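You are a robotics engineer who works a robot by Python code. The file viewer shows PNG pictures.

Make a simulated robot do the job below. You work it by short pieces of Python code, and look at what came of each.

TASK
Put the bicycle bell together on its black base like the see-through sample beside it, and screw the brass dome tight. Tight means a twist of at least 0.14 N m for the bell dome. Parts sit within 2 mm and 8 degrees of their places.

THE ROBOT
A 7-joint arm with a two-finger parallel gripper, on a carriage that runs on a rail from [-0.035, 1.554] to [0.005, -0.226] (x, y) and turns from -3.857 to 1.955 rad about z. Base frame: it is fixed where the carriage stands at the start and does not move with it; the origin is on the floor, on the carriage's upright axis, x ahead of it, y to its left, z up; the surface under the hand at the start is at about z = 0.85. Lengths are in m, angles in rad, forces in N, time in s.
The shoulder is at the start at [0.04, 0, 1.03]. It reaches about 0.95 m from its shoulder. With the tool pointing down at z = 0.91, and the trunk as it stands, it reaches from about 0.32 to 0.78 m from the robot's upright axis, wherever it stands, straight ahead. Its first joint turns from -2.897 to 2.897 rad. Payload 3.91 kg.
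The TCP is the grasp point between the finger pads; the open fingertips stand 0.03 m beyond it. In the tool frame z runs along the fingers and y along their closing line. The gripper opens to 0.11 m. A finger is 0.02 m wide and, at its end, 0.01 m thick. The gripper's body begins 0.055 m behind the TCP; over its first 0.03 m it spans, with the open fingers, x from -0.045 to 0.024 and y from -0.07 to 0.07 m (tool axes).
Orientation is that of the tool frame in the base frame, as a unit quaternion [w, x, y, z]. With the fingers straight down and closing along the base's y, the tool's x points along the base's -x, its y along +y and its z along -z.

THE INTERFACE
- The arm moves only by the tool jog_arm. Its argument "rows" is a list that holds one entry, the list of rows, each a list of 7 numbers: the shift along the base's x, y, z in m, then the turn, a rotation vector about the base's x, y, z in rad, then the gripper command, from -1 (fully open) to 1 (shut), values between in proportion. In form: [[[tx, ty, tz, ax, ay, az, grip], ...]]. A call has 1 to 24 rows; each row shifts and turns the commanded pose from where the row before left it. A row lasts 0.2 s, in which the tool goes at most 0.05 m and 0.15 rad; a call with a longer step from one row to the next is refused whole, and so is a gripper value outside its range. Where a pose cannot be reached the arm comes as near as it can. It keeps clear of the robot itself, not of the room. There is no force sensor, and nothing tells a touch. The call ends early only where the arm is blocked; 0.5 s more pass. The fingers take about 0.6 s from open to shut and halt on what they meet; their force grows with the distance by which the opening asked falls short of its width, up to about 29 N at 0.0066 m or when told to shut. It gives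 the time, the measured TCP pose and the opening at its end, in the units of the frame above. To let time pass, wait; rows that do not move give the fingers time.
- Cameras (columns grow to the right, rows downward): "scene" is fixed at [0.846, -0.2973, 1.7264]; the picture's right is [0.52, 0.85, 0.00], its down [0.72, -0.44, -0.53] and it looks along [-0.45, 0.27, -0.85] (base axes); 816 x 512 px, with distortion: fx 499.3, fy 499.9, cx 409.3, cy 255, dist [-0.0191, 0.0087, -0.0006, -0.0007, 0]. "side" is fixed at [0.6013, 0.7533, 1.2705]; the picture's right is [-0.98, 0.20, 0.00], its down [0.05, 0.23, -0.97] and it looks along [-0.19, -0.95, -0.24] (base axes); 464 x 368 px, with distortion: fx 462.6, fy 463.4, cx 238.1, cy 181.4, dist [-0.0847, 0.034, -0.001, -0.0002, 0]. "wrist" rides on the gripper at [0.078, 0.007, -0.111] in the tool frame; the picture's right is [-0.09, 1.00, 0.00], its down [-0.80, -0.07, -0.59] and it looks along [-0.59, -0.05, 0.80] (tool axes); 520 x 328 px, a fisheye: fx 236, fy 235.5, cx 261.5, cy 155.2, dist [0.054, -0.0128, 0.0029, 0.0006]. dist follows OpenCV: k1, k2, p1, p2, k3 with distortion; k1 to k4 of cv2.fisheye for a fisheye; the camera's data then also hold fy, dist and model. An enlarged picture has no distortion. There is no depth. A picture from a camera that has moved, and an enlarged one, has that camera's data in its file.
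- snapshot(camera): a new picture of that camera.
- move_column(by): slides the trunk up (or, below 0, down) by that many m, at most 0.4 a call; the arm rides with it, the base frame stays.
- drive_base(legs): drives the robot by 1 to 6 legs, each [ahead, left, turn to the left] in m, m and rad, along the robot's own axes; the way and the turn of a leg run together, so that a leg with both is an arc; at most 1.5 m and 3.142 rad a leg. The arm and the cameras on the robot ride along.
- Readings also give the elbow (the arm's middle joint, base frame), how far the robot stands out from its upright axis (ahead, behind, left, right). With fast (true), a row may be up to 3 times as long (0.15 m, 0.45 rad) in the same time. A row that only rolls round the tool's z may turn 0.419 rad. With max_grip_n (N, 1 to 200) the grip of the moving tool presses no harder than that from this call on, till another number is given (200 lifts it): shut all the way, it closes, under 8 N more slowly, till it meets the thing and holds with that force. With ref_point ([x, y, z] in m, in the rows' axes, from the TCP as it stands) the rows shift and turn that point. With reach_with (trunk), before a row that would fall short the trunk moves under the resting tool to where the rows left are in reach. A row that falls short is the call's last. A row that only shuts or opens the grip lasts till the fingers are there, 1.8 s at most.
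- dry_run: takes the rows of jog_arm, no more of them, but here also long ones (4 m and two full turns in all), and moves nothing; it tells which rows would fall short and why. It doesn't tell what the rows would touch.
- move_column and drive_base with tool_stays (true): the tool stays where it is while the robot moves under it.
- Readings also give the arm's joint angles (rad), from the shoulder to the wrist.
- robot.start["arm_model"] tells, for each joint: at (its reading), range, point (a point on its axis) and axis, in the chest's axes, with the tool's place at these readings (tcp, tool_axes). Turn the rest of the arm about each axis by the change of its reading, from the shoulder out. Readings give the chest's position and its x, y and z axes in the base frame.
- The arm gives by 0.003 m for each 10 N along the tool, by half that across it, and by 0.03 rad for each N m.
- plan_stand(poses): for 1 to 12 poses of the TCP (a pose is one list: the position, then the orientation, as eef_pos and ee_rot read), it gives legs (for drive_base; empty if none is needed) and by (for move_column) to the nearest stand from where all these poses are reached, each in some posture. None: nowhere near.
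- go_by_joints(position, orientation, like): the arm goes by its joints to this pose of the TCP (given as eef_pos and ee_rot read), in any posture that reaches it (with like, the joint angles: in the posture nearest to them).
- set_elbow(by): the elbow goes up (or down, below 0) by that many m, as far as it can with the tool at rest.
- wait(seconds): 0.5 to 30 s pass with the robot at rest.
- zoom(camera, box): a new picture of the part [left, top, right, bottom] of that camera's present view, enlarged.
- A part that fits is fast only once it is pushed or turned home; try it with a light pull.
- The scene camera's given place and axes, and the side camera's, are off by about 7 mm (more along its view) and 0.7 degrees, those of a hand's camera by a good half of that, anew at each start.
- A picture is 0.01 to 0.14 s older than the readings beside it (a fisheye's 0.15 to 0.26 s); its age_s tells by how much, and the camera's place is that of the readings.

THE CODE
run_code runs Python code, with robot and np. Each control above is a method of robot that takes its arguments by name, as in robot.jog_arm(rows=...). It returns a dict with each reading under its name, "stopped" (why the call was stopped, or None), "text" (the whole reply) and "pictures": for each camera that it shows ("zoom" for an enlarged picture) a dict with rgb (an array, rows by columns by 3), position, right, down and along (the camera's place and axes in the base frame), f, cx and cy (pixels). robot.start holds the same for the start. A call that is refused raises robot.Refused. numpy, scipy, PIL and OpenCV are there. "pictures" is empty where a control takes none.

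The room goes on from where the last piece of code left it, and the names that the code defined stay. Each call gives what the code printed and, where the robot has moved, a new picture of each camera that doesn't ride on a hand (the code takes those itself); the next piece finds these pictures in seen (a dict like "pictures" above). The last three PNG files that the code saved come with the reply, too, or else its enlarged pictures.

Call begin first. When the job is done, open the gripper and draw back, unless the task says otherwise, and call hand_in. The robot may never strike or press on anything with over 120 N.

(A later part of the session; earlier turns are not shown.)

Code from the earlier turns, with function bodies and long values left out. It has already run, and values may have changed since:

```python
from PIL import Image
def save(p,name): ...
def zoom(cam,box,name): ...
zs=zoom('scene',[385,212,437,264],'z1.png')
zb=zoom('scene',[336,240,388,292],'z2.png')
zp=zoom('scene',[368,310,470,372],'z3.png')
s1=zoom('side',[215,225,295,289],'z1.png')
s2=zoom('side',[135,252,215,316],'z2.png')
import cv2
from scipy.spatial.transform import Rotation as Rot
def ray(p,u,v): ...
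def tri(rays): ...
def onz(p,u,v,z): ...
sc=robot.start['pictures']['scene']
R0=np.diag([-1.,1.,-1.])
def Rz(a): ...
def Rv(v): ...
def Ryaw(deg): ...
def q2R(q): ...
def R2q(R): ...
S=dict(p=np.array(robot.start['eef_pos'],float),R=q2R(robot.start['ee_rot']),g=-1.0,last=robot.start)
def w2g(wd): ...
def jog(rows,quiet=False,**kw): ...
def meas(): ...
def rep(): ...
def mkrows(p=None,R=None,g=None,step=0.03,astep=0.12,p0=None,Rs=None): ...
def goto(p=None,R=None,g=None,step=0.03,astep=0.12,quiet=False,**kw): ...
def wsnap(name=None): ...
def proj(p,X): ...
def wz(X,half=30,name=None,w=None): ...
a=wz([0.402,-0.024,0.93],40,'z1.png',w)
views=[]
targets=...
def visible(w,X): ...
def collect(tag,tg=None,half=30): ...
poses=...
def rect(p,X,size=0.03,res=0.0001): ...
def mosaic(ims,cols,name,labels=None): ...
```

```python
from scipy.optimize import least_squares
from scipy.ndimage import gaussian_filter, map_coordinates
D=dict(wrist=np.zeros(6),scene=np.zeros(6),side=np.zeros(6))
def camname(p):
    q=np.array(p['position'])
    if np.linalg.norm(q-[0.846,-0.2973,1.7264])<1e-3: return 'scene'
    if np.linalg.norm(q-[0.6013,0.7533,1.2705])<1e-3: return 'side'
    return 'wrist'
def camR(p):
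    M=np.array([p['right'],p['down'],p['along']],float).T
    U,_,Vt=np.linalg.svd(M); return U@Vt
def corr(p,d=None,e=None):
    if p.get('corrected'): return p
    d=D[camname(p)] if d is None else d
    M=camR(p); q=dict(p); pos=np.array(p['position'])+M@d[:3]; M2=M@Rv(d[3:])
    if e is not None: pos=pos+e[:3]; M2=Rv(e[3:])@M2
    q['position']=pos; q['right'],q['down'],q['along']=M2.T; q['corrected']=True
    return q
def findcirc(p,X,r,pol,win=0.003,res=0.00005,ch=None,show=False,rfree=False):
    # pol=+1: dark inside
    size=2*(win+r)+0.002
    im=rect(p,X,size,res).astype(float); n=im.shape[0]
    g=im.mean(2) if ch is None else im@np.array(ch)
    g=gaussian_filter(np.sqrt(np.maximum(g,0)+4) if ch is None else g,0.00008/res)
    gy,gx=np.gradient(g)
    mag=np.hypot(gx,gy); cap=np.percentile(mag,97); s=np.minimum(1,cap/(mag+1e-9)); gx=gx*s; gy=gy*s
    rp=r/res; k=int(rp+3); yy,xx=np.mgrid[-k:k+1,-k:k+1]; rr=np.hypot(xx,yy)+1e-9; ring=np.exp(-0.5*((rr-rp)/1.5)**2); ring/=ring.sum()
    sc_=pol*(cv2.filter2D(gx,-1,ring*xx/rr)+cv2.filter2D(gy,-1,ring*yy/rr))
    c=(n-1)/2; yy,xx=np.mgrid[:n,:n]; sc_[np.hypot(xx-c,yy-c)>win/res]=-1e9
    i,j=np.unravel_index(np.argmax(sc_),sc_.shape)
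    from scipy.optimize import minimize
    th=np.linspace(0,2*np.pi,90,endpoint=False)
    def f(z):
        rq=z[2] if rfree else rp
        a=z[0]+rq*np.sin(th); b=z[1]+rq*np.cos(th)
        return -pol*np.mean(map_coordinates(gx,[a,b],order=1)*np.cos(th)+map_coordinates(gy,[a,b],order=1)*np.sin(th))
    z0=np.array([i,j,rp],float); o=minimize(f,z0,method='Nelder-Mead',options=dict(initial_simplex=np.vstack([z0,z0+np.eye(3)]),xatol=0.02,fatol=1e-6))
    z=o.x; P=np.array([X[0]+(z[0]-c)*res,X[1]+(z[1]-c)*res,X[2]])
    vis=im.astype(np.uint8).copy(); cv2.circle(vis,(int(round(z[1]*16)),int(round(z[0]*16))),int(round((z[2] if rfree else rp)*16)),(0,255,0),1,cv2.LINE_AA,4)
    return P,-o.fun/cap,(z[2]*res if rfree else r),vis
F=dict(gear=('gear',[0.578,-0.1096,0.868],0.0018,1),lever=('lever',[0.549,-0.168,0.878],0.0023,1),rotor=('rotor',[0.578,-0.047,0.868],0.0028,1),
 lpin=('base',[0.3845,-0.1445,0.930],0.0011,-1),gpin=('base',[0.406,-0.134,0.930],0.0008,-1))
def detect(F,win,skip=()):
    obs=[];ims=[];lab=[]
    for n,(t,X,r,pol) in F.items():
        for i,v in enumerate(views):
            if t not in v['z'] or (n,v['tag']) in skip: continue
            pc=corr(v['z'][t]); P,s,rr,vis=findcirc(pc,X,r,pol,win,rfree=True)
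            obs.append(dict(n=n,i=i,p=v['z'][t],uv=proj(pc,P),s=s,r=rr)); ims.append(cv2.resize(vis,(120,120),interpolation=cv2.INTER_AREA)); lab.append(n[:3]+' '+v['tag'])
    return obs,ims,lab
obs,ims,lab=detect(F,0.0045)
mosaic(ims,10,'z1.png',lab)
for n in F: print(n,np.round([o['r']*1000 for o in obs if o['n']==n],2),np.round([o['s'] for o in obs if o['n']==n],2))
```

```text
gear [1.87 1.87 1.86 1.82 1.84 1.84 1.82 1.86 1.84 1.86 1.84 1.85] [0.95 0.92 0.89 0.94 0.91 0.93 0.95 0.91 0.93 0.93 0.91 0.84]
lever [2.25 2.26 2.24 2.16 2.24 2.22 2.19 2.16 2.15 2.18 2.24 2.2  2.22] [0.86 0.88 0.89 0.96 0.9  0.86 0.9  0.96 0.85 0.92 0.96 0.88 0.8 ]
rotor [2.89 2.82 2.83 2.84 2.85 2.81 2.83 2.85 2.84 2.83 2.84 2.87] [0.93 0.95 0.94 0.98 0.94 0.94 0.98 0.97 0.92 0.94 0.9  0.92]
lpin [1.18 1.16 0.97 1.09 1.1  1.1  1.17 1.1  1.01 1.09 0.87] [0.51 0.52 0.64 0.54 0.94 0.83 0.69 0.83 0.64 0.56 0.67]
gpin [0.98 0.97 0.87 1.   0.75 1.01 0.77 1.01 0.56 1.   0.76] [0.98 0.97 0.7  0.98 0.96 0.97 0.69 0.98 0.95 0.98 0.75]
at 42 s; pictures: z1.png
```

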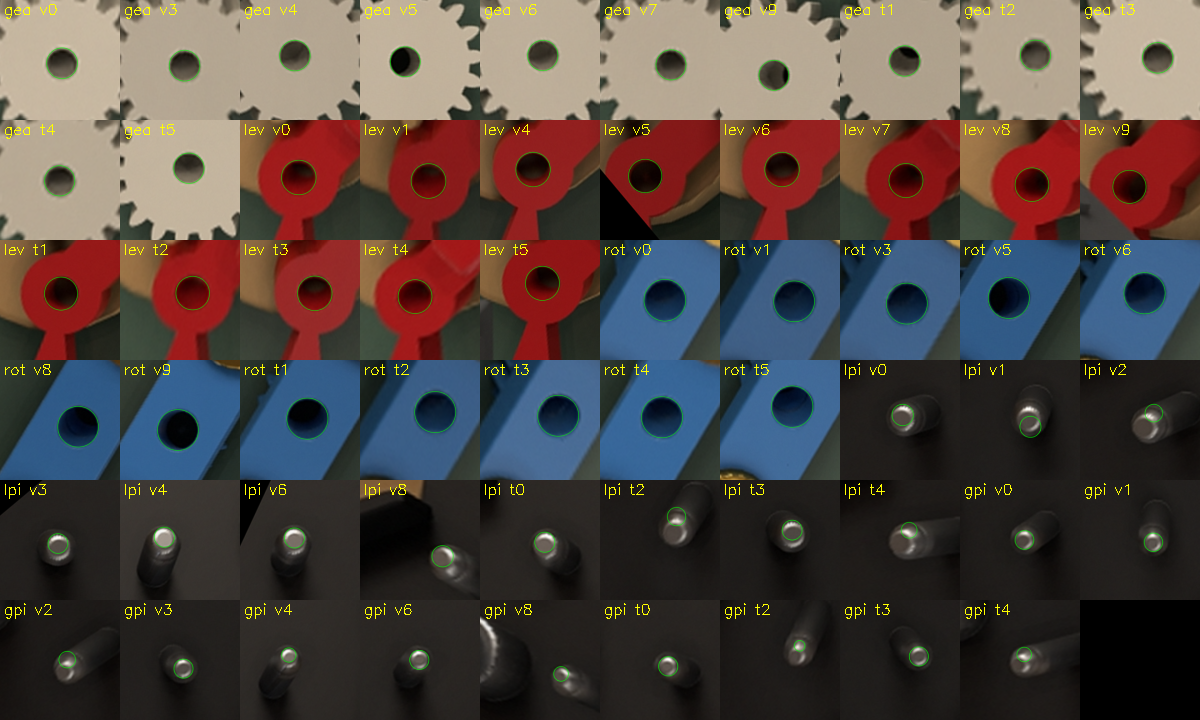

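```python
def BA(obs,X0,sig_p=0.0003,sig_r=0.001,sig_px=0.0001,verbose=True):
    names=sorted(set(o['n'] for o in obs)); vi=sorted(set(o['i'] for o in obs if o['i'] is not None))
    def unpack(z):
        d={c:z[6*k:6*k+6] for k,c in enumerate(('wrist','scene','side'))}
        X={n:z[18+3*k:21+3*k] for k,n in enumerate(names)}; b=18+3*len(names)
        E={i:z[b+6*k:b+6*k+6] for k,i in enumerate(vi)}
        return d,X,E
    def res(z,raw=False):
        d,X,E=unpack(z); r=[]
        for o in obs:
            e=E.get(o['i']) if o['i'] is not None else None
            if e is not None:
                # noise acts at the TCP
                lever=np.array(o['p']['position'])-views[o['i']]['p']; e=np.r_[e[:3]+np.cross(e[3:],lever),e[3:]]
            pc=corr(o['p'],d[camname(o['p'])],e); dist=(X[o['n']]-pc['position'])@pc['along']
            r.append((proj(pc,X[o['n']])-o['uv'])*dist/pc['f']/(1 if raw else o.get('sig',sig_px)))
        if raw: return np.array(r)
        r=list(np.ravel(r))
        for i in vi: r+=list(E[i][:3]/sig_p)+list(E[i][3:]/sig_r)
        r+=list(d['wrist'][:3]/0.004)+list(d['wrist'][3:]/0.007)
        for c in ('scene','side'): r+=list(d[c][:3]/0.008)+list(d[c][3:]/0.012)
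        return np.array(r)
    z0=np.r_[D['wrist'],D['scene'],D['side'],np.ravel([X0[n] for n in names]),np.zeros(6*len(vi))]
    o=least_squares(res,z0,loss='soft_l1',f_scale=2,x_scale=0.001)
    d,X,E=unpack(o.x); C=np.linalg.inv(o.jac.T@o.jac); sd_=np.sqrt(np.diag(C))
    if verbose:
        for k,c in enumerate(d): print(c,np.round(d[c]*1000,2),'+-',np.round(sd_[6*k:6*k+6]*1000,2))
        for k,n in enumerate(names): print(n,np.round(X[n]*1000,2),'+-',np.round(sd_[18+3*k:21+3*k]*1000,2))
        rr=res(o.x,True)*1000; print('resid rms mm',rr.std(),'max',np.abs(rr).max(),'cost',o.cost)
        if vi: print('pose noise rms',np.round(np.array(list(E.values())).std(0)*1000,3))
    return d,X,E,res(o.x,True)*1000
X0={n:np.array(F[n][1]) for n in F}
ob=[o for o in obs if o['n'] in ('gear','lever','rotor')]
d,X,E,rr=BA(ob,X0)
d,X,E,rr=BA(ob,X0,sig_p=0.00002,sig_r=0.00005)
print(np.round(rr,2).T)
```

```text
wrist [-0.55  1.25  3.33  2.34 -0.95  0.36] +- [0.41 0.63 1.04 1.39 1.65 2.43]
scene [ 0.  0. -0. -0. -0.  0.] +- [ 8.  8.  8. 12. 12. 12.]
side [-0.  0.  0.  0.  0. -0.] +- [ 8.  8.  8. 12. 12. 12.]
gear [ 577.26 -109.13  869.55] +- [0.32 0.3  0.7 ]
lever [ 547.74 -166.91  879.93] +- [0.33 0.34 0.71]
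rotor [576.91 -47.06 869.52] +- [0.32 0.3  0.7 ]
resid rms mm 0.03190432339717391 max 0.08268555522309474 cost 30.422407094369817
pose noise rms [0.311 0.426 0.153 0.654 0.58  0.458]
wrist [-0.48  1.76  2.31  2.05 -0.87 -2.58] +- [0.22 0.35 0.41 0.94 0.64 1.18]
scene [-0. -0. -0. -0. -0.  0.] +- [ 8.  8.  8. 12. 12. 12.]
side [ 0.  0. -0. -0.  0. -0.] +- [ 8.  8.  8. 12. 12. 12.]
gear [ 577.32 -109.1   870.81] +- [0.15 0.12 0.19]
lever [ 547.88 -166.95  880.88] +- [0.13 0.17 0.21]
rotor [576.9  -47.03 870.39] +- [0.15 0.11 0.2 ]
resid rms mm 0.5313533090884186 max 1.5276245505554544 cost 417.28809178297956
pose noise rms [0.014 0.021 0.01  0.021 0.019 0.011]
[[ 0.65  0.27 -0.17 -0.12 -0.08  0.11 -0.47  0.14 -0.53 -0.08  0.08  0.01  0.72  0.14 -0.1  -0.   -0.1  -0.01  0.16 -0.6   0.09 -0.43 -0.16  0.34  0.27  0.58
   0.02  0.4  -0.16 -0.06  0.13 -0.36  0.24 -0.7  -0.23  0.12 -0.14]
 [-0.17 -0.73 -0.25  0.41 -0.84  0.63 -0.05 -1.14  0.94  0.53 -0.08  0.57 -0.37 -0.03 -0.21  0.52 -1.04  0.3   1.31 -0.14 -1.28  0.56  0.24 -0.32  0.29 -0.31
   0.21 -0.93  0.18 -0.91  1.53 -0.18 -1.22  0.86  0.42 -0.18  0.51]]
at 42 s; pictures: none, as the robot has not moved
```

```python
d,X,E,rr=BA(ob,X0,sig_p=0.0004,sig_r=0.0007,verbose=False); D.update(d)
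def tool2base(v,p=None,R=None):
    if p is None: p,R=meas()
    return p+R@np.asarray(v,float)
w=wsnap()
fo1=wz(tool2base([0,0.055,0.025]),28,'z1.png',w); fo2=wz(tool2base([0,-0.055,0.025]),28,'z2.png',w); fo_pose=meas()
r=robot.zoom(camera='side',box=[150,200,226,276]); fs=r['pictures']['zoom']; save(fs,'z3.png')
```

```text
at 42 s; pictures: z1.png, z2.png, z3.png
```

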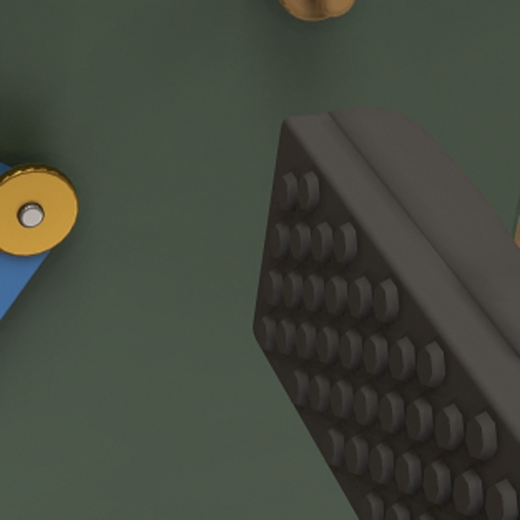

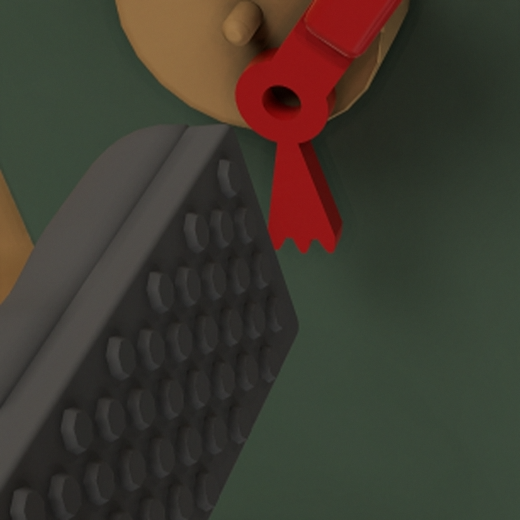

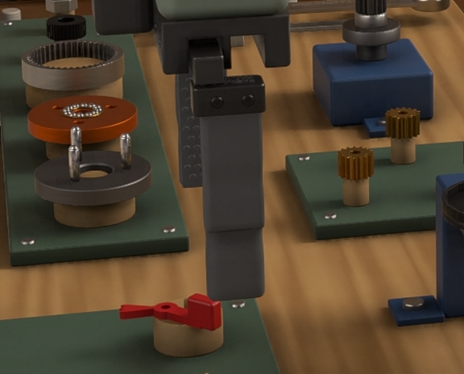

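```python
Rs=[];ts=[]
for v in views:
    Rt=q2R(v['q']); Rs.append(Rt.T@camR(v['w'])); ts.append(Rt.T@(v['w']['position']-v['p']))
RCn=Rot.from_matrix(np.array(Rs)).mean().as_matrix(); tCn=np.mean(ts,0); print(RCn,tCn*1000,np.std(ts,0)*1000)
def toolpose(p):
    Rt=camR(p)@RCn.T; return np.array(p['position'])-Rt@tCn,Rt
def intool(p):
    q=dict(p); d=D['wrist']; M2=RCn@Rv(d[3:]); q['position']=tCn+RCn@d[:3]; q['right'],q['down'],q['along']=M2.T; q['corrected']=True; return q
goto([0.50,-0.09,1.0],g=w2g(0.02)); o=jog([[0,0,0,0,0,0,w2g(0.02)]]*3)
w=wsnap(); f20=wz(tool2base([0,0,0.025]),30,'z1.png',w); print(o['width'])
o=jog([[0,0,0,0,0,0,w2g(0.008)]]*4); w=wsnap('w.png'); f8=wz(tool2base([0,0,0.025]),30,'z2.png',w); print(o['width'])
for p in (f20,f8,fo1,fo2):
    print([np.round(proj(intool(p),[sx*0.01,sy*hw,0.03]),1).tolist() for hw in ([0.01] if p is f20 else [0.004] if p is f8 else [0.055]) for sy in (-1,1) for sx in (1,-1)])
```

```text
[[-0.0875 -0.8014 -0.5918]
 [ 0.9962 -0.07   -0.0525]
 [ 0.0006 -0.5941  0.8044]] [  78.339     6.9308 -112.4412] [0.7589 1.1589 0.9933]
t 43.2 pos [ 0.5004 -0.0901  0.999 ] err mm [ 0.4 -0.1 -1. ] rot err mrad [ 0. -2. -2.] w 0.0198 q [-0.187, 0.342, -0.459, 1.871, 0.18, 0.969, -0.353]
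t 43.9 pos [ 0.5008 -0.09    0.9988] err mm [ 0.8  0.  -1.2] rot err mrad [-0.  0. -2.] w 0.0198 q [-0.185, 0.342, -0.459, 1.869, 0.18, 0.969, -0.353]
0.0198
t 45.1 pos [ 0.5008 -0.09    0.9988] err mm [ 0.8  0.  -1.2] rot err mrad [-0.  0. -2.] w 0.0078 q [-0.185, 0.342, -0.459, 1.871, 0.18, 0.969, -0.353]
0.0078
[[118.5, 113.2], [148.6, 329.3], [372.3, 92.4], [384.4, 311.5]]
[[194.3, 107.0], [219.0, 324.0], [295.8, 98.7], [313.3, 316.8]]
[[-1100.8, 217.5], [-1033.1, 422.8], [266.2, 105.6], [236.3, 326.6]]
[[244.8, 109.0], [314.0, 318.8], [1641.3, -5.3], [1610.7, 220.5]]
at 45 s; pictures: scene, side, z1.png, w.png, z2.png
```

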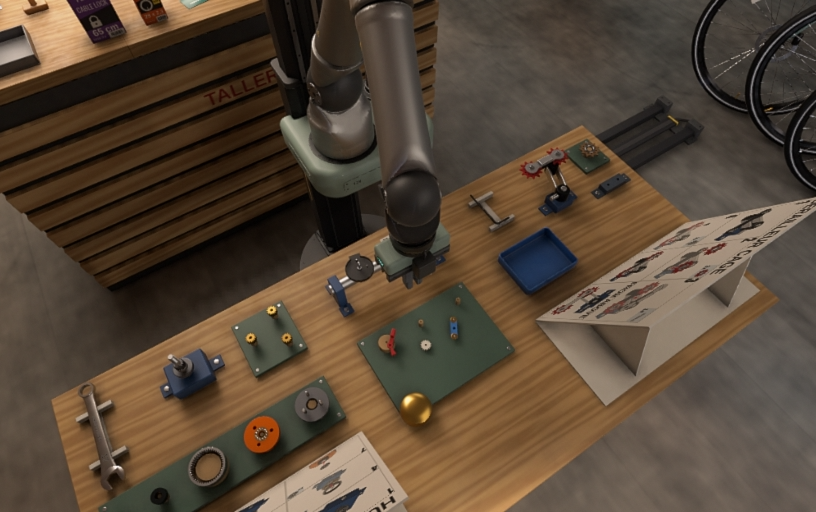

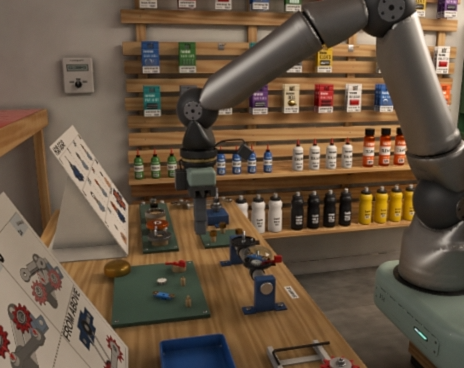

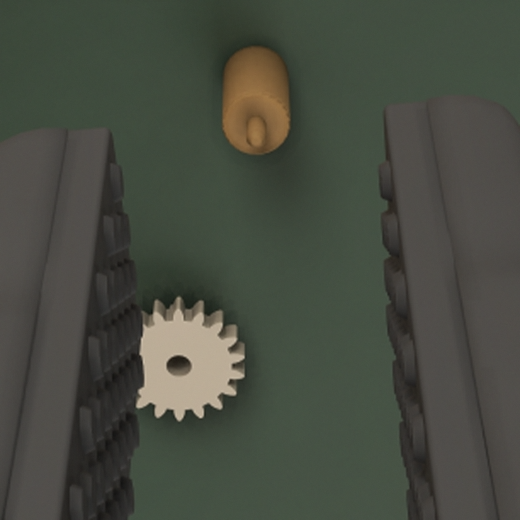

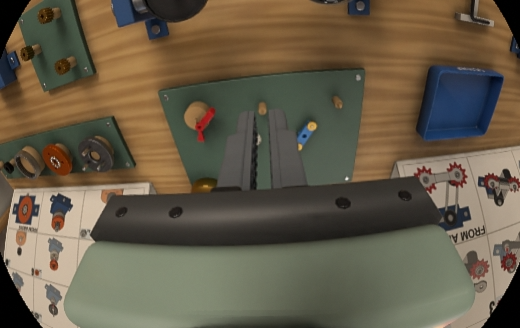

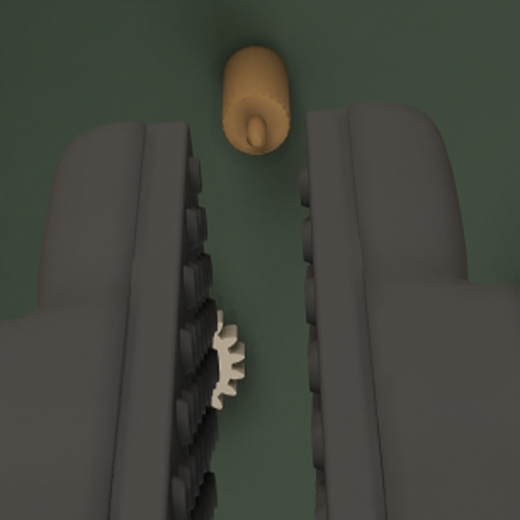

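```python
for v in views[1:8]:
    print(v['tag'],'cmd',v['cmd'][0],'read',v['p'],'cam',toolpose(v['w'])[0],[np.round((z['position']-v['w']['position'])*1000,1).tolist() for z in v['z'].values()])
def settle(t=1.0,quiet=True):
    o=robot.wait(seconds=t); S['last']=o
    if not quiet: rep()
    return o
goto([0.52,-0.11,1.0],g=-1)
for k in range(6):
    o=settle(0.5,False); w=wsnap(); print(w['position'],w['along'], q2R(o['ee_rot']).T@(w['position']-np.array(o['eef_pos'])))
```

```text
v1 cmd [ 0.41 -0.13  1.02] read [ 0.4113 -0.1283  1.0194] cam [ 0.4105 -0.1296  1.0209] [[0.0, 0.0, 0.0], [0.0, 0.0, 0.0], [0.0, 0.0, 0.0], [0.0, 0.0, 0.0]]
v2 cmd [ 0.41 -0.03  1.02] read [ 0.4101 -0.0298  1.0193] cam [ 0.4103 -0.0296  1.0207] [[0.0, 0.0, 0.0], [0.0, 0.0, 0.0]]
v3 cmd [ 0.44 -0.11  1.03] read [ 0.4406 -0.1105  1.0312] cam [ 0.4414 -0.1094  1.0298] [[0.0, 0.0, 0.0], [0.0, 0.0, 0.0], [0.0, 0.0, 0.0], [0.0, 0.0, 0.0]]
v4 cmd [ 0.48 -0.1   1.02] read [ 0.4815 -0.0994  1.0202] cam [ 0.4798 -0.0997  1.0201] [[0.0, 0.0, 0.0], [0.0, 0.0, 0.0], [0.0, 0.0, 0.0]]
v5 cmd [ 0.52 -0.09  1.03] read [ 0.5199 -0.091   1.0317] cam [ 0.5194 -0.0908  1.0295] [[0.0, 0.0, 0.0], [0.0, 0.0, 0.0], [0.0, 0.0, 0.0], [0.0, 0.0, 0.0]]
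v6 cmd [ 0.48 -0.1   1.06] read [ 0.4817 -0.0998  1.0588] cam [ 0.4803 -0.0987  1.0598] [[0.0, 0.0, 0.0], [0.0, 0.0, 0.0], [0.0, 0.0, 0.0], [0.0, 0.0, 0.0], [0.0, 0.0, 0.0]]
v7 cmd [ 0.45 -0.05  1.03] read [ 0.4492 -0.0503  1.0282] cam [ 0.4501 -0.0512  1.0285] [[0.0, 0.0, 0.0], [0.0, 0.0, 0.0], [0.0, 0.0, 0.0]]
t 46.0 pos [ 0.5195 -0.1117  0.9985] err mm [-0.5 -1.7 -1.5] rot err mrad [-0.  0. -2.] w 0.1101 q [-0.136, 0.398, -0.456, 1.787, 0.204, 1.002, -0.398]
t 46.5 pos [ 0.5195 -0.1117  0.9983] err mm [-0.5 -1.7 -1.7] rot err mrad [-0.  0. -2.] w 0.1101 q [-0.136, 0.398, -0.456, 1.789, 0.204, 1.002, -0.398]
[ 0.4412 -0.1049  1.1109] [ 0.5922 -0.0522 -0.8041] [ 0.0783  0.0066 -0.1126]
t 47.0 pos [ 0.5195 -0.1117  0.9983] err mm [-0.5 -1.7 -1.7] rot err mrad [-0.  0. -2.] w 0.1101 q [-0.136, 0.398, -0.456, 1.789, 0.204, 1.002, -0.398]
[ 0.4412 -0.1049  1.1109] [ 0.5922 -0.0522 -0.8041] [ 0.0783  0.0066 -0.1126]
t 47.5 pos [ 0.5195 -0.1117  0.9983] err mm [-0.5 -1.7 -1.7] rot err mrad [-0.  0. -2.] w 0.1101 q [-0.136, 0.398, -0.456, 1.789, 0.204, 1.002, -0.398]
[ 0.4412 -0.1049  1.1109] [ 0.5922 -0.0522 -0.8042] [ 0.0783  0.0066 -0.1126]
t 48.0 pos [ 0.5195 -0.1117  0.9983] err mm [-0.5 -1.7 -1.7] rot err mrad [-0.  0. -2.] w 0.1101 q [-0.136, 0.398, -0.456, 1.789, 0.204, 1.002, -0.398]
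[ 0.4412 -0.1049  1.1109] [ 0.5922 -0.0522 -0.8041] [ 0.0783  0.0066 -0.1126]
t 48.6 pos [ 0.5196 -0.1117  0.9983] err mm [-0.4 -1.7 -1.7] rot err mrad [-0.  0. -2.] w 0.1101 q [-0.136, 0.398, -0.456, 1.789, 0.204, 1.002, -0.398]
[ 0.4412 -0.1049  1.1109] [ 0.5922 -0.0522 -0.8042] [ 0.0784  0.0066 -0.1126]
t 49.1 pos [ 0.5195 -0.1117  0.9983] err mm [-0.5 -1.7 -1.7] rot err mrad [-0.  0. -2.] w 0.1101 q [-0.136, 0.398, -0.456, 1.789, 0.204, 1.002, -0.398]
[ 0.4412 -0.1049  1.1109] [ 0.5922 -0.0522 -0.8042] [ 0.0783  0.0066 -0.1126]
at 49 s; pictures: scene, side
```

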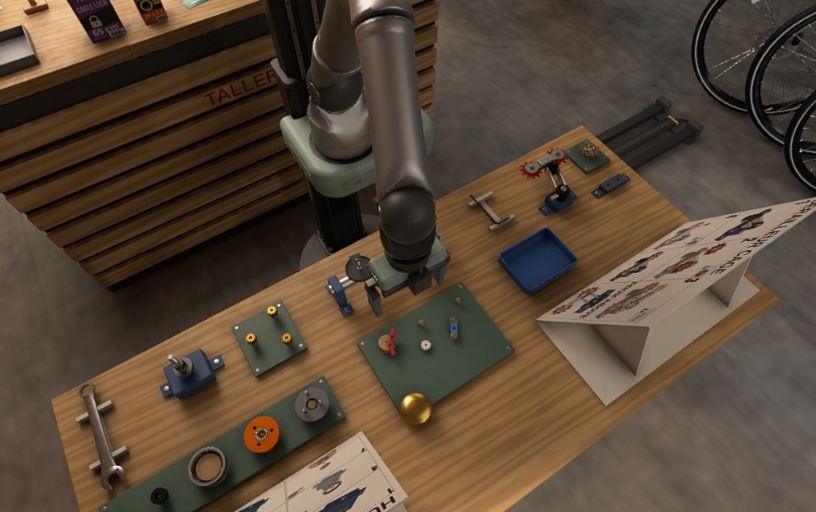

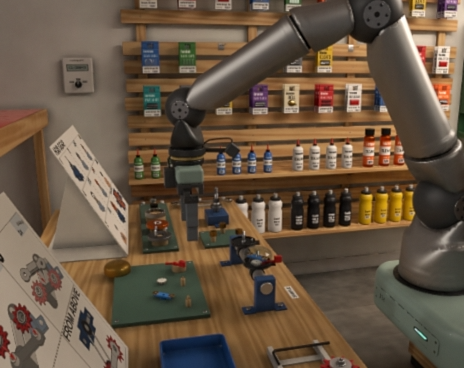

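```python
d,X,E,rr=BA(ob,X0,sig_p=0.0008,sig_r=0.001,verbose=True)
A=[]
for i in sorted(E):
    v=views[i]; pc,Rc=toolpose(v['w']); pt=pc+E[i][:3]
    a=np.r_[pt-v['cmd'][0],pt-v['p'],pt-pc,Rot.from_matrix(Rc@v['cmd'][1].T).as_rotvec(),Rot.from_matrix(Rc@q2R(v['q']).T).as_rotvec()]*1000; A.append(a)
    print(v['tag'],len([o for o in ob if o['i']==i]),np.round(a,1))
print(np.round(np.mean(A,0),2));print(np.round(np.std(A,0),2))
```

```text
wrist [-0.48  1.22  2.99  2.   -1.5   1.65] +- [0.61 0.99 1.87 1.66 2.39 3.59]
scene [ 0. -0.  0.  0.  0. -0.] +- [ 8.  8.  8. 12. 12. 12.]
side [ 0.  0. -0.  0.  0.  0.] +- [ 8.  8.  8. 12. 12. 12.]
gear [ 577.33 -109.25  869.54] +- [0.61 0.48 1.25]
lever [ 547.69 -167.06  879.93] +- [0.57 0.61 1.25]
rotor [577.04 -47.11 869.57] +- [0.61 0.49 1.25]
resid rms mm 0.022172424349232885 max 0.05636359568527466 cost 8.890419464129057
pose noise rms [0.432 0.545 0.251 0.154 0.15  0.306]
v0 3 [ 0.6  0.6 -0.  -0.4  0.2  0.1 -0.1  0.7 -0.3  0.1  0.3 -1.3 -1.9  0.3 -1.3]
v1 2 [ 0.5  0.7  0.8 -0.8 -1.   1.4 -0.   0.3 -0.1  0.  -0.3 -0.1 -2.   1.7 -0.1]
v3 2 [ 0.5  0.5 -0.3 -0.1  1.  -1.5 -0.9 -0.1 -0.1  0.4  0.6 -0.6  1.2 -1.2  0.7]
v4 2 [ 0.2  0.3 -0.1 -1.3 -0.3 -0.3  0.4 -0.1 -0.1 -2.6 -0.4 -3.1  0.2 -0.4 -3.1]
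v5 3 [-0.4 -0.2 -0.1 -0.3  0.8 -1.8  0.1  0.6  0.4 -2.6  0.  -0.7  2.9 -2.3  1.6]
v6 3 [ 0.1  0.5 -0.1 -1.6  0.3  1.1 -0.2 -0.8  0.2 -4.7 -4.1  1.9 -0.5  3.8  2.7]
v7 2 [ 0.2 -1.2 -1.2  1.  -0.9  0.6  0.2  0.   0.3 -1.2 -0.1 -0.8 -2.2  2.5 -0.3]
v8 2 [-0.4 -1.  -0.9 -0.4  1.  -0.5  0.1 -1.1  0.3  0.8  1.6  0.4  0.8 -1.2  3.2]
v9 3 [-0.9 -0.9 -1.  -0.8  0.3  0.2 -0.2  0.7 -0.4 -1.1  0.6  4.8 -2.2 -2.   1.7]
t1 3 [ 0.2 -0.5 -0.7 -1.  -0.6 -0.5 -0.9  0.4  0.1 -1.1  0.3 -0.1  0.5 -2.3 -2.4]
t2 3 [ 1.1 -0.3 -0.2 -0.2 -0.5  0.4  0.5 -0.6  0.2 -4.6  2.   1.9 -0.7  1.1  2.4]
t3 3 [ 0.3  1.1 -0.4 -0.1  1.7  0.6  0.3 -0.5  0.1  2.4 -2.8  3.1  2.2  2.3 -2. ]
t4 3 [ 0.3 -1.1 -1.2  0.5 -2.   0.4 -0.1  0.4 -0.4 -3.4 -3.8 -0.7  1.2 -1.5  0.9]
t5 3 [ 0.4 -0.8 -0.7  0.3 -0.6  0.3  0.6 -0.1 -0.2  0.4  3.6  7.1  0.4  1.6 -0.9]
[ 0.2  -0.16 -0.44 -0.36 -0.03  0.04 -0.01 -0.01 -0.   -1.23 -0.17  0.85 -0.01  0.17  0.23]
[0.47 0.74 0.54 0.68 0.96 0.86 0.43 0.54 0.25 2.04 2.07 2.59 1.58 1.93 1.91]
at 49 s; pictures: none, as the robot has not moved
```

```python
D.update(d)
fobs=[(f20,-1,0.0198,1,(108,128)),(f20,1,0.0198,1,(386,105)),(f8,-1,0.0078,1,(187,123)),(f8,1,0.0078,1,(308,111)),(fo1,1,0.11,1,(285,119)),(fo2,-1,0.11,1,(230,124)),(fo1,1,0.11,-1,(253,330)),(fo2,-1,0.11,-1,(298,326))]
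def fres(z):
    x0,y0,z0,e,hw,yaw,roll=z; r=[]
    for p,sy,wd,sx,uv in fobs:
        P=np.array([x0,y0,z0])+Rv([roll,0,yaw])@np.array([sx*hw,sy*(wd/2+e),0])
        r+=list(proj(intool(p),P)-uv)
    return r
o=least_squares(fres,[0,0,0.03,0.001,0.01,0,0],x_scale=0.001); print(o.x*1000,np.round(o.fun,1), np.sqrt(np.diag(np.linalg.inv(o.jac.T@o.jac)))*1000*1.5)
```

```text
[ 0.1271  0.127  28.2084  0.9034  9.5578  2.3888  2.9338] [ 1.5  0.1 -0.4  0.6 -1.2 -1.1  0.6  0.9 -0.8 -0.8  0.1  0.2  0.7  0.5 -0.4 -0.3] [0.1387 0.0504 0.2456 0.0685 0.0586 1.7652 3.2064]
at 49 s; pictures: none, as the robot has not moved
```

```python
TIP=0.0287
goto([0.44,-0.146,1.0],Ryaw(0),g=-1); goto([0.445,-0.146,0.99]); settle(0.5)
c0=collect('c0',dict(base=targets['base']),half=45); save(c0['z']['base'],'z1.png')
goto([0.445,-0.036,0.995]); settle(0.5)
c1=collect('c1',dict(samp=targets['samp']),half=45); save(c1['z']['samp'],'z2.png')
goto([0.36,-0.036,1.0]); settle(0.5)
c2=collect('c2',dict(samp=targets['samp']),half=40); 
if 'samp' in c2['z']: save(c2['z']['samp'],'z3.png')
```

```text
t 50.1 pos [ 0.44   -0.1462  1.0008] err mm [ 0.  -0.2  0.8] rot err mrad [-0.  0. -2.] w 0.1101 q [-0.089, 0.236, -0.497, 2.012, 0.141, 0.925, -0.48]
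t 50.8 pos [ 0.4449 -0.1465  0.9888] err mm [-0.1 -0.5 -1.2] rot err mrad [-0. -0.  0.] w 0.1101 q [-0.082, 0.265, -0.489, 2.009, 0.157, 0.904, -0.49]
c0 ['base']
t 52.6 pos [ 0.4455 -0.0363  0.9931] err mm [ 0.5 -0.3 -1.9] rot err mrad [-0.  0. -2.] w 0.1101 q [-0.283, 0.192, -0.408, 2.075, 0.096, 0.892, -0.178]
c1 ['samp']
t 54.0 pos [ 0.3584 -0.0355  0.9982] err mm [-1.6  0.5 -1.8] rot err mrad [ 0. -2. -2.] w 0.1101 q [-0.302, -0.04, -0.407, 2.32, -0.021, 0.857, -0.089]
c2 ['samp']
at 55 s; pictures: scene, side, z1.png, z2.png, z3.png
```

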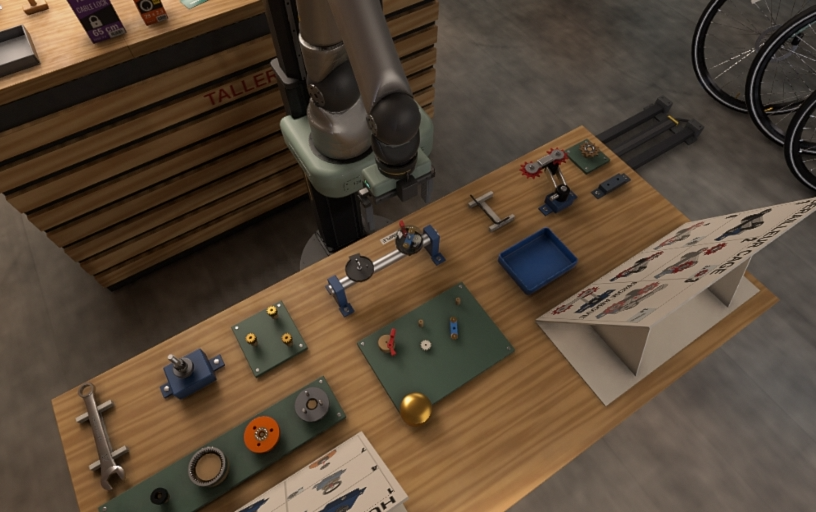

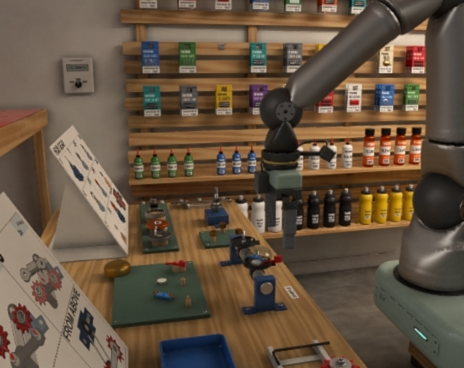

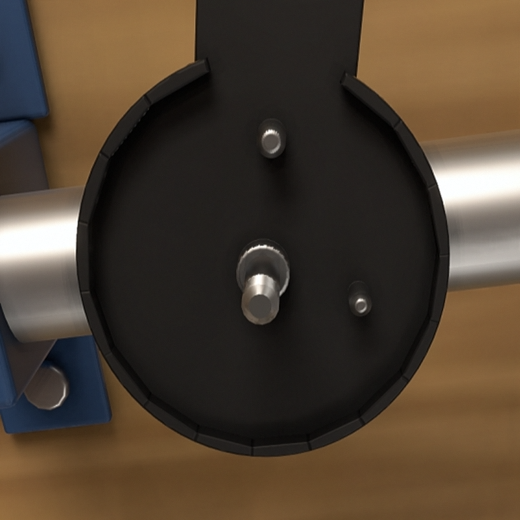

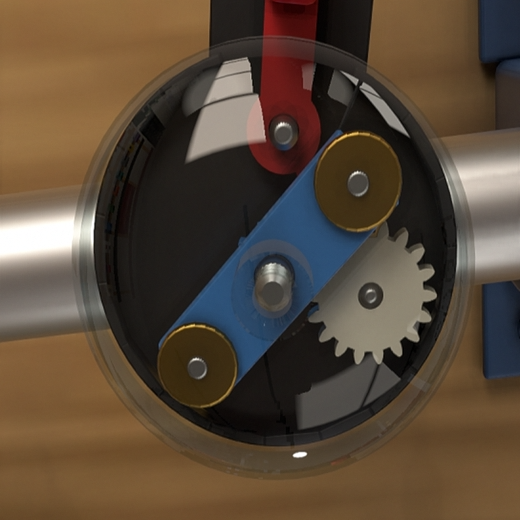

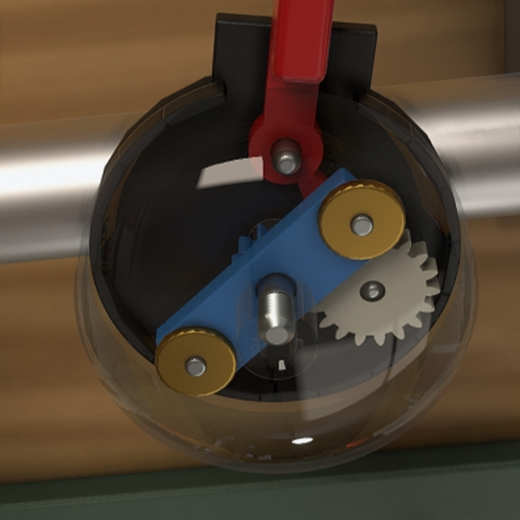

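```python
def lookpose(T,yaw,tilt,dist,ang=30):
    # camera looks at T along a ray 'ang' degrees from tool z; tool tilted by 'tilt' toward the viewing direction
    R=Rz(np.radians(yaw))@Rv([0,-np.radians(tilt),0])@R0
    dirt=np.array([-np.sin(np.radians(ang)),-0.03,np.cos(np.radians(ang))])
    cam=np.array(T)-R@dirt*dist
    return cam-R@tCn,R
def path_rows(ps):
    rows=[];p0,Rs=S['p'],S['R']
    for p,R in ps:
        rows+=mkrows(p,R,None,0.03,0.12,p0,Rs); p0,Rs=np.array(p),R
    return rows
def dry(ps):
    rows=[];p0,Rs=S['p'],S['R']
    for p,R in ps:
        rows.append([float(x) for x in list(np.array(p)-p0)+list(Rot.from_matrix(R@Rs.T).as_rotvec())+[S['g']]]); p0,Rs=np.array(p),R
    print(robot.dry_run(rows=[rows])['text'])
pa,Ra=lookpose(targets['base'],-150,28,0.24,33); pb,Rb=lookpose(targets['samp'],-165,28,0.24,33)
for p,R in ((pa,Ra),(pb,Rb)): print(p,[tool2base([0,s*0.06,0.03],p,R) for s in (-1,1)],tool2base(tCn,p,R),tool2base([0,0,-0.2],p,R))
dry([([0.48,-0.08,1.06],Ryaw(-80)),([0.49,-0.09,1.06],Ryaw(-150)),(pa,Ra),(pb,Rb)])
```

```text
[ 0.4763 -0.1023  0.9839] [array([ 0.4341, -0.0573,  0.9574]), array([ 0.4941, -0.1613,  0.9574])] [ 0.5854 -0.0473  1.0464] [ 0.5576 -0.0553  1.1604]
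[ 0.485  -0.0155  0.9839] [array([0.4559, 0.0388, 0.9574]), array([ 0.4869, -0.0771,  0.9574])] [0.6046 0.0094 1.0464] [0.5757 0.0088 1.1604]
every row is in reach
at 55 s; pictures: scene, side
```

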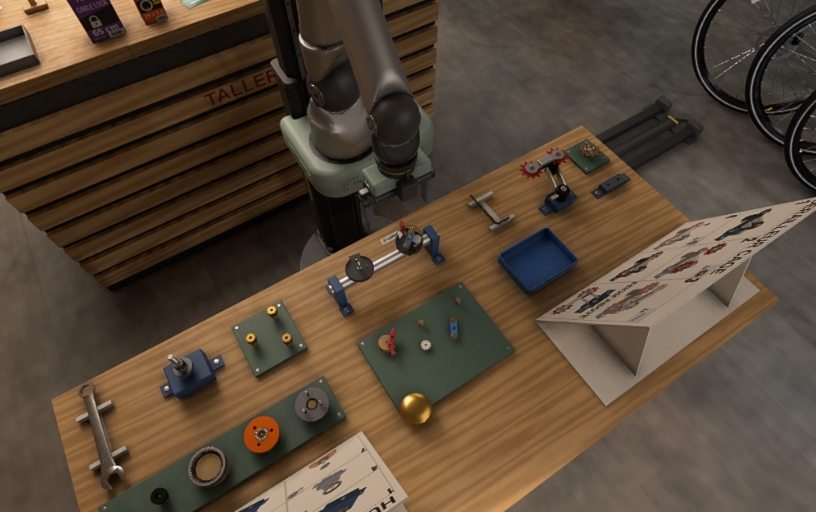

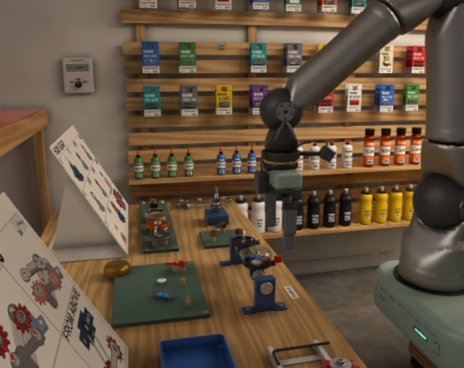

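```python
pa,Ra=lookpose(targets['base'],-160,28,0.265,33); pb,Rb=lookpose(targets['samp'],-170,28,0.265,33)
for p,R in ((pa,Ra),(pb,Rb)): print(p,[tool2base([0,s*0.06,0.03],p,R) for s in (-1,1)],tool2base(tCn,p,R))
goto([0.40,-0.05,1.06],quiet=True); goto([0.48,-0.08,1.06],Ryaw(-80),quiet=True); goto([0.49,-0.09,1.06],Ryaw(-155)); goto(pa+[0,0,0.03],Ra); goto(pa,Ra); settle(0.5)
c3=collect('c3',dict(base=targets['base']),half=36); save(c3['z']['base'],'z1.png')
goto(pb,Rb); settle(0.5)
c4=collect('c4',dict(samp=targets['samp']),half=36); save(c4['z']['samp'],'z2.png')
```

```text
[ 0.5035 -0.1094  0.996 ] [array([ 0.4698, -0.0578,  0.9695]), array([ 0.5108, -0.1706,  0.9695])] [ 0.6205 -0.0742  1.0585]
[ 0.5083 -0.0199  0.996 ] [array([0.484 , 0.0367, 0.9695]), array([ 0.5049, -0.0815,  0.9695])] [ 0.6296 -0.0056  1.0585]
t 60.9 pos [ 0.491  -0.089   1.0597] err mm [ 1.   1.  -0.3] rot err mrad [ 3.9  0.9 -0.7] w 0.1101 q [-0.475, 0.3, -0.808, 1.815, 0.244, 1.129, 2.29]
t 62.4 pos [ 0.5044 -0.1097  1.0257] err mm [ 0.86 -0.3  -0.27] rot err mrad [ 1.7 -2.4 -3.4] w 0.1101 q [-0.398, 0.656, -0.805, 1.527, 0.138, 1.515, 2.379]
t 63.1 pos [ 0.5031 -0.1101  0.9955] err mm [-0.44 -0.7  -0.47] rot err mrad [ 1.8 -0.4 -1.5] w 0.1101 q [-0.389, 0.689, -0.789, 1.566, 0.159, 1.45, 2.377]
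c3 ['base']
t 64.5 pos [ 0.5073 -0.0189  0.9948] err mm [-1.03  1.03 -1.17] rot err mrad [2.1 2.4 0.4] w 0.1101 q [-0.513, 0.696, -0.782, 1.546, 0.274, 1.545, 2.641]
c4 ['samp']
at 65 s; pictures: scene, side, z1.png, z2.png
```

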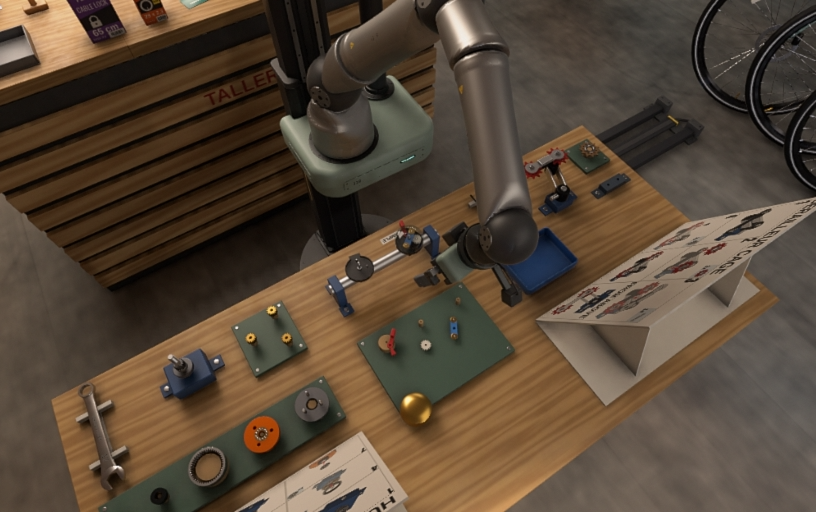

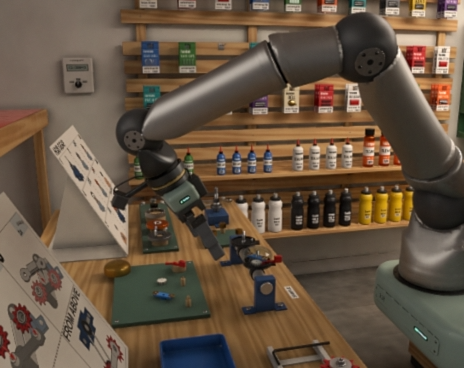

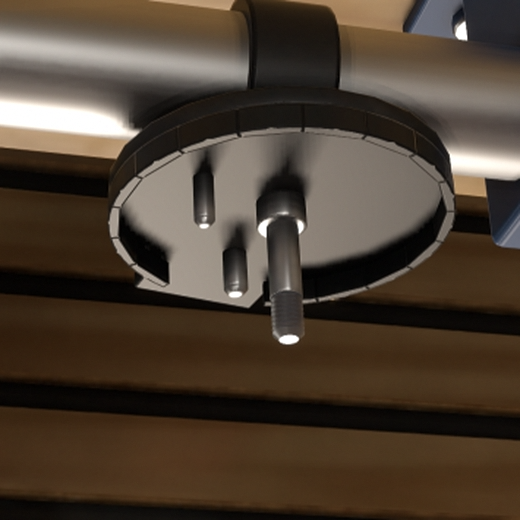

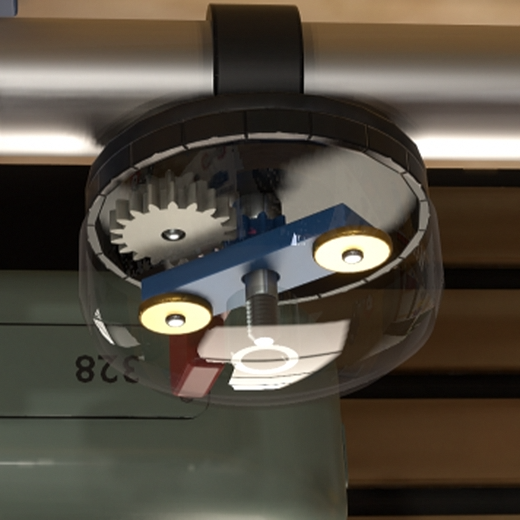

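```python
goto([0.49,-0.07,1.06],Ryaw(-155),quiet=True); goto([0.49,-0.07,1.06],Ryaw(-80),quiet=True); goto([0.45,-0.07,1.06],Ryaw(0))
vi={v['tag']:i for i,v in enumerate(views)}
man=[]
def M(n,tag,t,uv,sig=0.00015): man.append(dict(n=n,i=vi[tag],p=views[vi[tag]]['z'][t],uv=np.array(uv,float),sig=sig))
def MF(n,p,uv,sig=0.0003): man.append(dict(n=n,i=None,p=p,uv=np.array(uv,float),sig=sig))
M('lpin','c0','base',(271.5,142));M('gpin','c0','base',(361,305));M('post','c0','base',(259.5,305))
M('lpin','c3','base',(235.5,294));M('gpin','c3','base',(204,226));M('post','c3','base',(289,339.5))
for n,uv in dict(slpin=(283,133),sgpin=(370.5,296),spost=(272,292.5),sA=(357.5,184),sB=(196.5,369)).items(): M(n,'c1','samp',uv)
for n,uv in dict(slpin=(286,162),sgpin=(372.5,294),spost=(276,335),sA=(362.5,226),sB=(195,367)).items(): M(n,'c2','samp',uv)
for n,uv in dict(sgpin=(172,237),sA=(175,323.5),sB=(352,258)).items(): M(n,'c4','samp',uv)
for n,uv in dict(post=(373,218),lpin=(352,191),gpin=(456,246)).items(): MF(n,zb,uv)
for n,uv in dict(spost=(387,229),slpin=(358,209),sgpin=(462,260),sA=(415,187),sB=(362,323)).items(): MF(n,zs,uv)
for n,uv in dict(lever=(176,287),gear=(461,284),rotor=(686,151)).items(): MF(n,zp,uv)
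for n,uv in dict(post=(165,39),lpin=(212,79),gpin=(161,91),spost=(245,151),sgpin=(241,213),sB=(203,164),sA=(288,188)).items(): MF(n,s1,uv,0.0005)
for n,uv in dict(lever=(231,61),gear=(157,163),rotor=(166,247)).items(): MF(n,s2,uv,0.0005)
good=[o for o in obs if o['n'] in('lpin','gpin') and views[o['i']]['tag'] in ('v0','v3','v4','v6','t0','t3')]
for o in good: o['sig']=0.0002
X0.update(post=[0.40,-0.146,0.947],slpin=[0.384,-0.034,0.93],sgpin=[0.405,-0.022,0.93],spost=[0.40,-0.036,0.947],sA=[0.39,-0.02,0.94],sB=[0.41,-0.05,0.94])
allobs=ob+good+man
d,X,E,rr=BA(allobs,X0,sig_p=0.0005,sig_r=0.0007)
for o,r in zip(allobs,rr):
    if np.abs(r).max()>0.2: print(o['n'],o['i'],camname(o['p']),np.round(r,2))
```

```text
t 71.8 pos [ 0.451  -0.0712  1.0597] err mm [ 1.  -1.2 -0.3] rot err mrad [2. 0. 6.] w 0.1101 q [-0.208, 0.127, -0.41, 1.953, 0.059, 1.073, -0.234]
wrist [-0.65  1.04  4.1   2.77 -1.25  1.93] +- [0.36 0.56 0.89 1.12 1.51 2.13]
scene [-5.27  5.53 -7.02 -8.62 -3.1   3.16] +- [5.29 5.5  2.65 5.86 5.63 2.41]
side [ 0.03 -6.39  9.14  2.54  4.67  1.82] +- [3.71 3.69 2.97 3.92 3.91 2.96]
gear [ 577.11 -109.27  869.06] +- [0.33 0.3  0.77]
gpin [ 407.81 -133.06  930.  ] +- [0.29 0.27 0.72]
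lever [ 547.53 -166.92  879.45] +- [0.33 0.33 0.76]
lpin [ 386.22 -143.88  929.04] +- [0.35 0.32 0.72]
post [ 402.94 -146.86  945.25] +- [0.35 0.32 0.73]
rotor [576.84 -47.28 869.09] +- [0.33 0.31 0.77]
sA [390.11 -24.71 936.85] +- [0.39 0.3  0.74]
sB [411.62 -49.71 936.65] +- [0.34 0.27 0.73]
sgpin [405.58 -23.47 930.06] +- [0.36 0.28 0.74]
slpin [384.05 -34.25 928.54] +- [0.4  0.31 0.82]
spost [400.74 -37.26 945.47] +- [0.37 0.28 0.77]
resid rms mm 0.0880762866453876 max 0.42991025890583606 cost 36.81896855805603
pose noise rms [0.505 0.497 0.291 0.143 0.125 0.239]
gpin 16 wrist [0.04 0.28]
spost None scene [ 0.22 -0.05]
post None side [ 0.23 -0.43]
lpin None side [0.12 0.22]
gpin None side [-0.17  0.38]
sA None side [-0.35 -0.06]
rotor None side [ 0.2 -0.1]
at 72 s; pictures: scene, side
```

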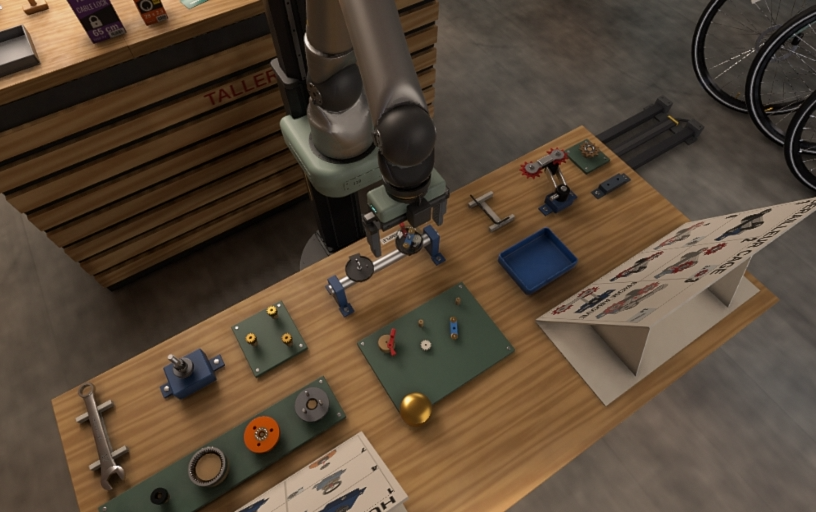

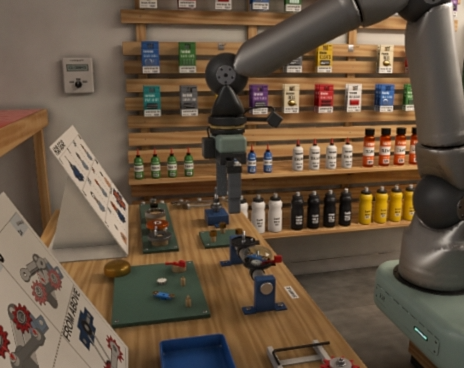

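```python
D.update(d); XW=dict(X); EV=dict(E)
o=least_squares(fres,[0,0,0.03,0.001,0.01,0,0],x_scale=0.001); print('finger',o.x*1000); FING=o.x
def vc(tag,t):
    i=vi[tag]; p=views[i]['z'][t]; e=EV.get(i)
    if e is not None:
        lever=np.array(p['position'])-views[i]['p']; e=np.r_[e[:3]+np.cross(e[3:],lever),e[3:]]
    return corr(p,None,e)
def plane(p,O,eu,ev,ur,vr,res=0.0001,grid=0.005,lab=None,gain=1.0,vlab0=0,vsign=1,ulab0=0):
    us=np.arange(ur[0],ur[1],res); vs=np.arange(vr[0],vr[1],res)
    P=np.array(O)+us[None,:,None]*np.array(eu)+vs[:,None,None]*np.array(ev)
    uv=proj(p,P).astype(np.float32); im=cv2.remap(np.asarray(p['rgb']),uv[...,0],uv[...,1],cv2.INTER_CUBIC)
    if gain!=1: im=(255*(im/255.)**(1/gain)).astype(np.uint8)
    im=np.ascontiguousarray(im)
    if grid:
        ov=im.copy()
        for u in np.arange(np.ceil(ur[0]/grid)*grid,ur[1],grid):
            j=int(round((u-ur[0])/res)); cv2.line(ov,(j,0),(j,im.shape[0]),(0,255,255),1)
        for v in np.arange(np.ceil(vr[0]/grid)*grid,vr[1],grid):
            j=int(round((v-vr[0])/res)); cv2.line(ov,(0,j),(im.shape[1],j),(0,255,255),1)
        im=cv2.addWeighted(im,0.75,ov,0.25,0)
        for u in np.arange(np.ceil(ur[0]/grid)*grid,ur[1],grid):
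            cv2.putText(im,'%g'%round((ulab0+u)*1000,1),(int((u-ur[0])/res)+2,im.shape[0]-4),cv2.FONT_HERSHEY_SIMPLEX,0.35,(255,255,0),1)
        for v in np.arange(np.ceil(vr[0]/grid)*grid,vr[1],grid):
            cv2.putText(im,'%g'%round((vlab0+vsign*v)*1000,1),(2,int((v-vr[0])/res)-2),cv2.FONT_HERSHEY_SIMPLEX,0.35,(255,255,0),1)
    return im
def vert(p,X,z0,z1,half=0.02,eu=None,**kw):
    if eu is None:
        dd=np.array(X)[:2]-p['position'][:2]; dd/=np.linalg.norm(dd); eu=[dd[1],-dd[0],0]
    return plane(p,[X[0],X[1],0],eu,[0,0,-1],(-half,half),(-z1,-z0),vsign=-1,**kw)
def top(p,X,half=0.03,**kw): return plane(p,X,[0,1,0],[1,0,0],(-half,half),(-half,half),**kw)
def hs(ims,name): 
    h=max(i.shape[0] for i in ims); Image.fromarray(np.hstack([np.pad(i,((0,h-i.shape[0]),(0,4),(0,0))) for i in ims])).save(name)
p=vc('c3','base')
hs([vert(p,XW[n],0.912,0.952,0.01,res=0.00006,gain=1.4) for n in('lpin','gpin','post')],'z1.png')
p=vc('c4','samp')
hs([vert(p,XW['sgpin'],0.912,0.957,0.014,res=0.00007,gain=1.4),vert(p,XW['spost'],0.912,0.957,0.033,res=0.00007,gain=1.4)],'z2.png')
p=corr(s1)
hs([vert(p,XW['spost'],0.905,0.960,0.055,res=0.0001,gain=1.3)],'z3.png')
```

```text
finger [-0.2661 -0.0401 29.2585  0.9038  9.5545  2.4515  2.4853]
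at 72 s; pictures: z1.png, z2.png, z3.png
```

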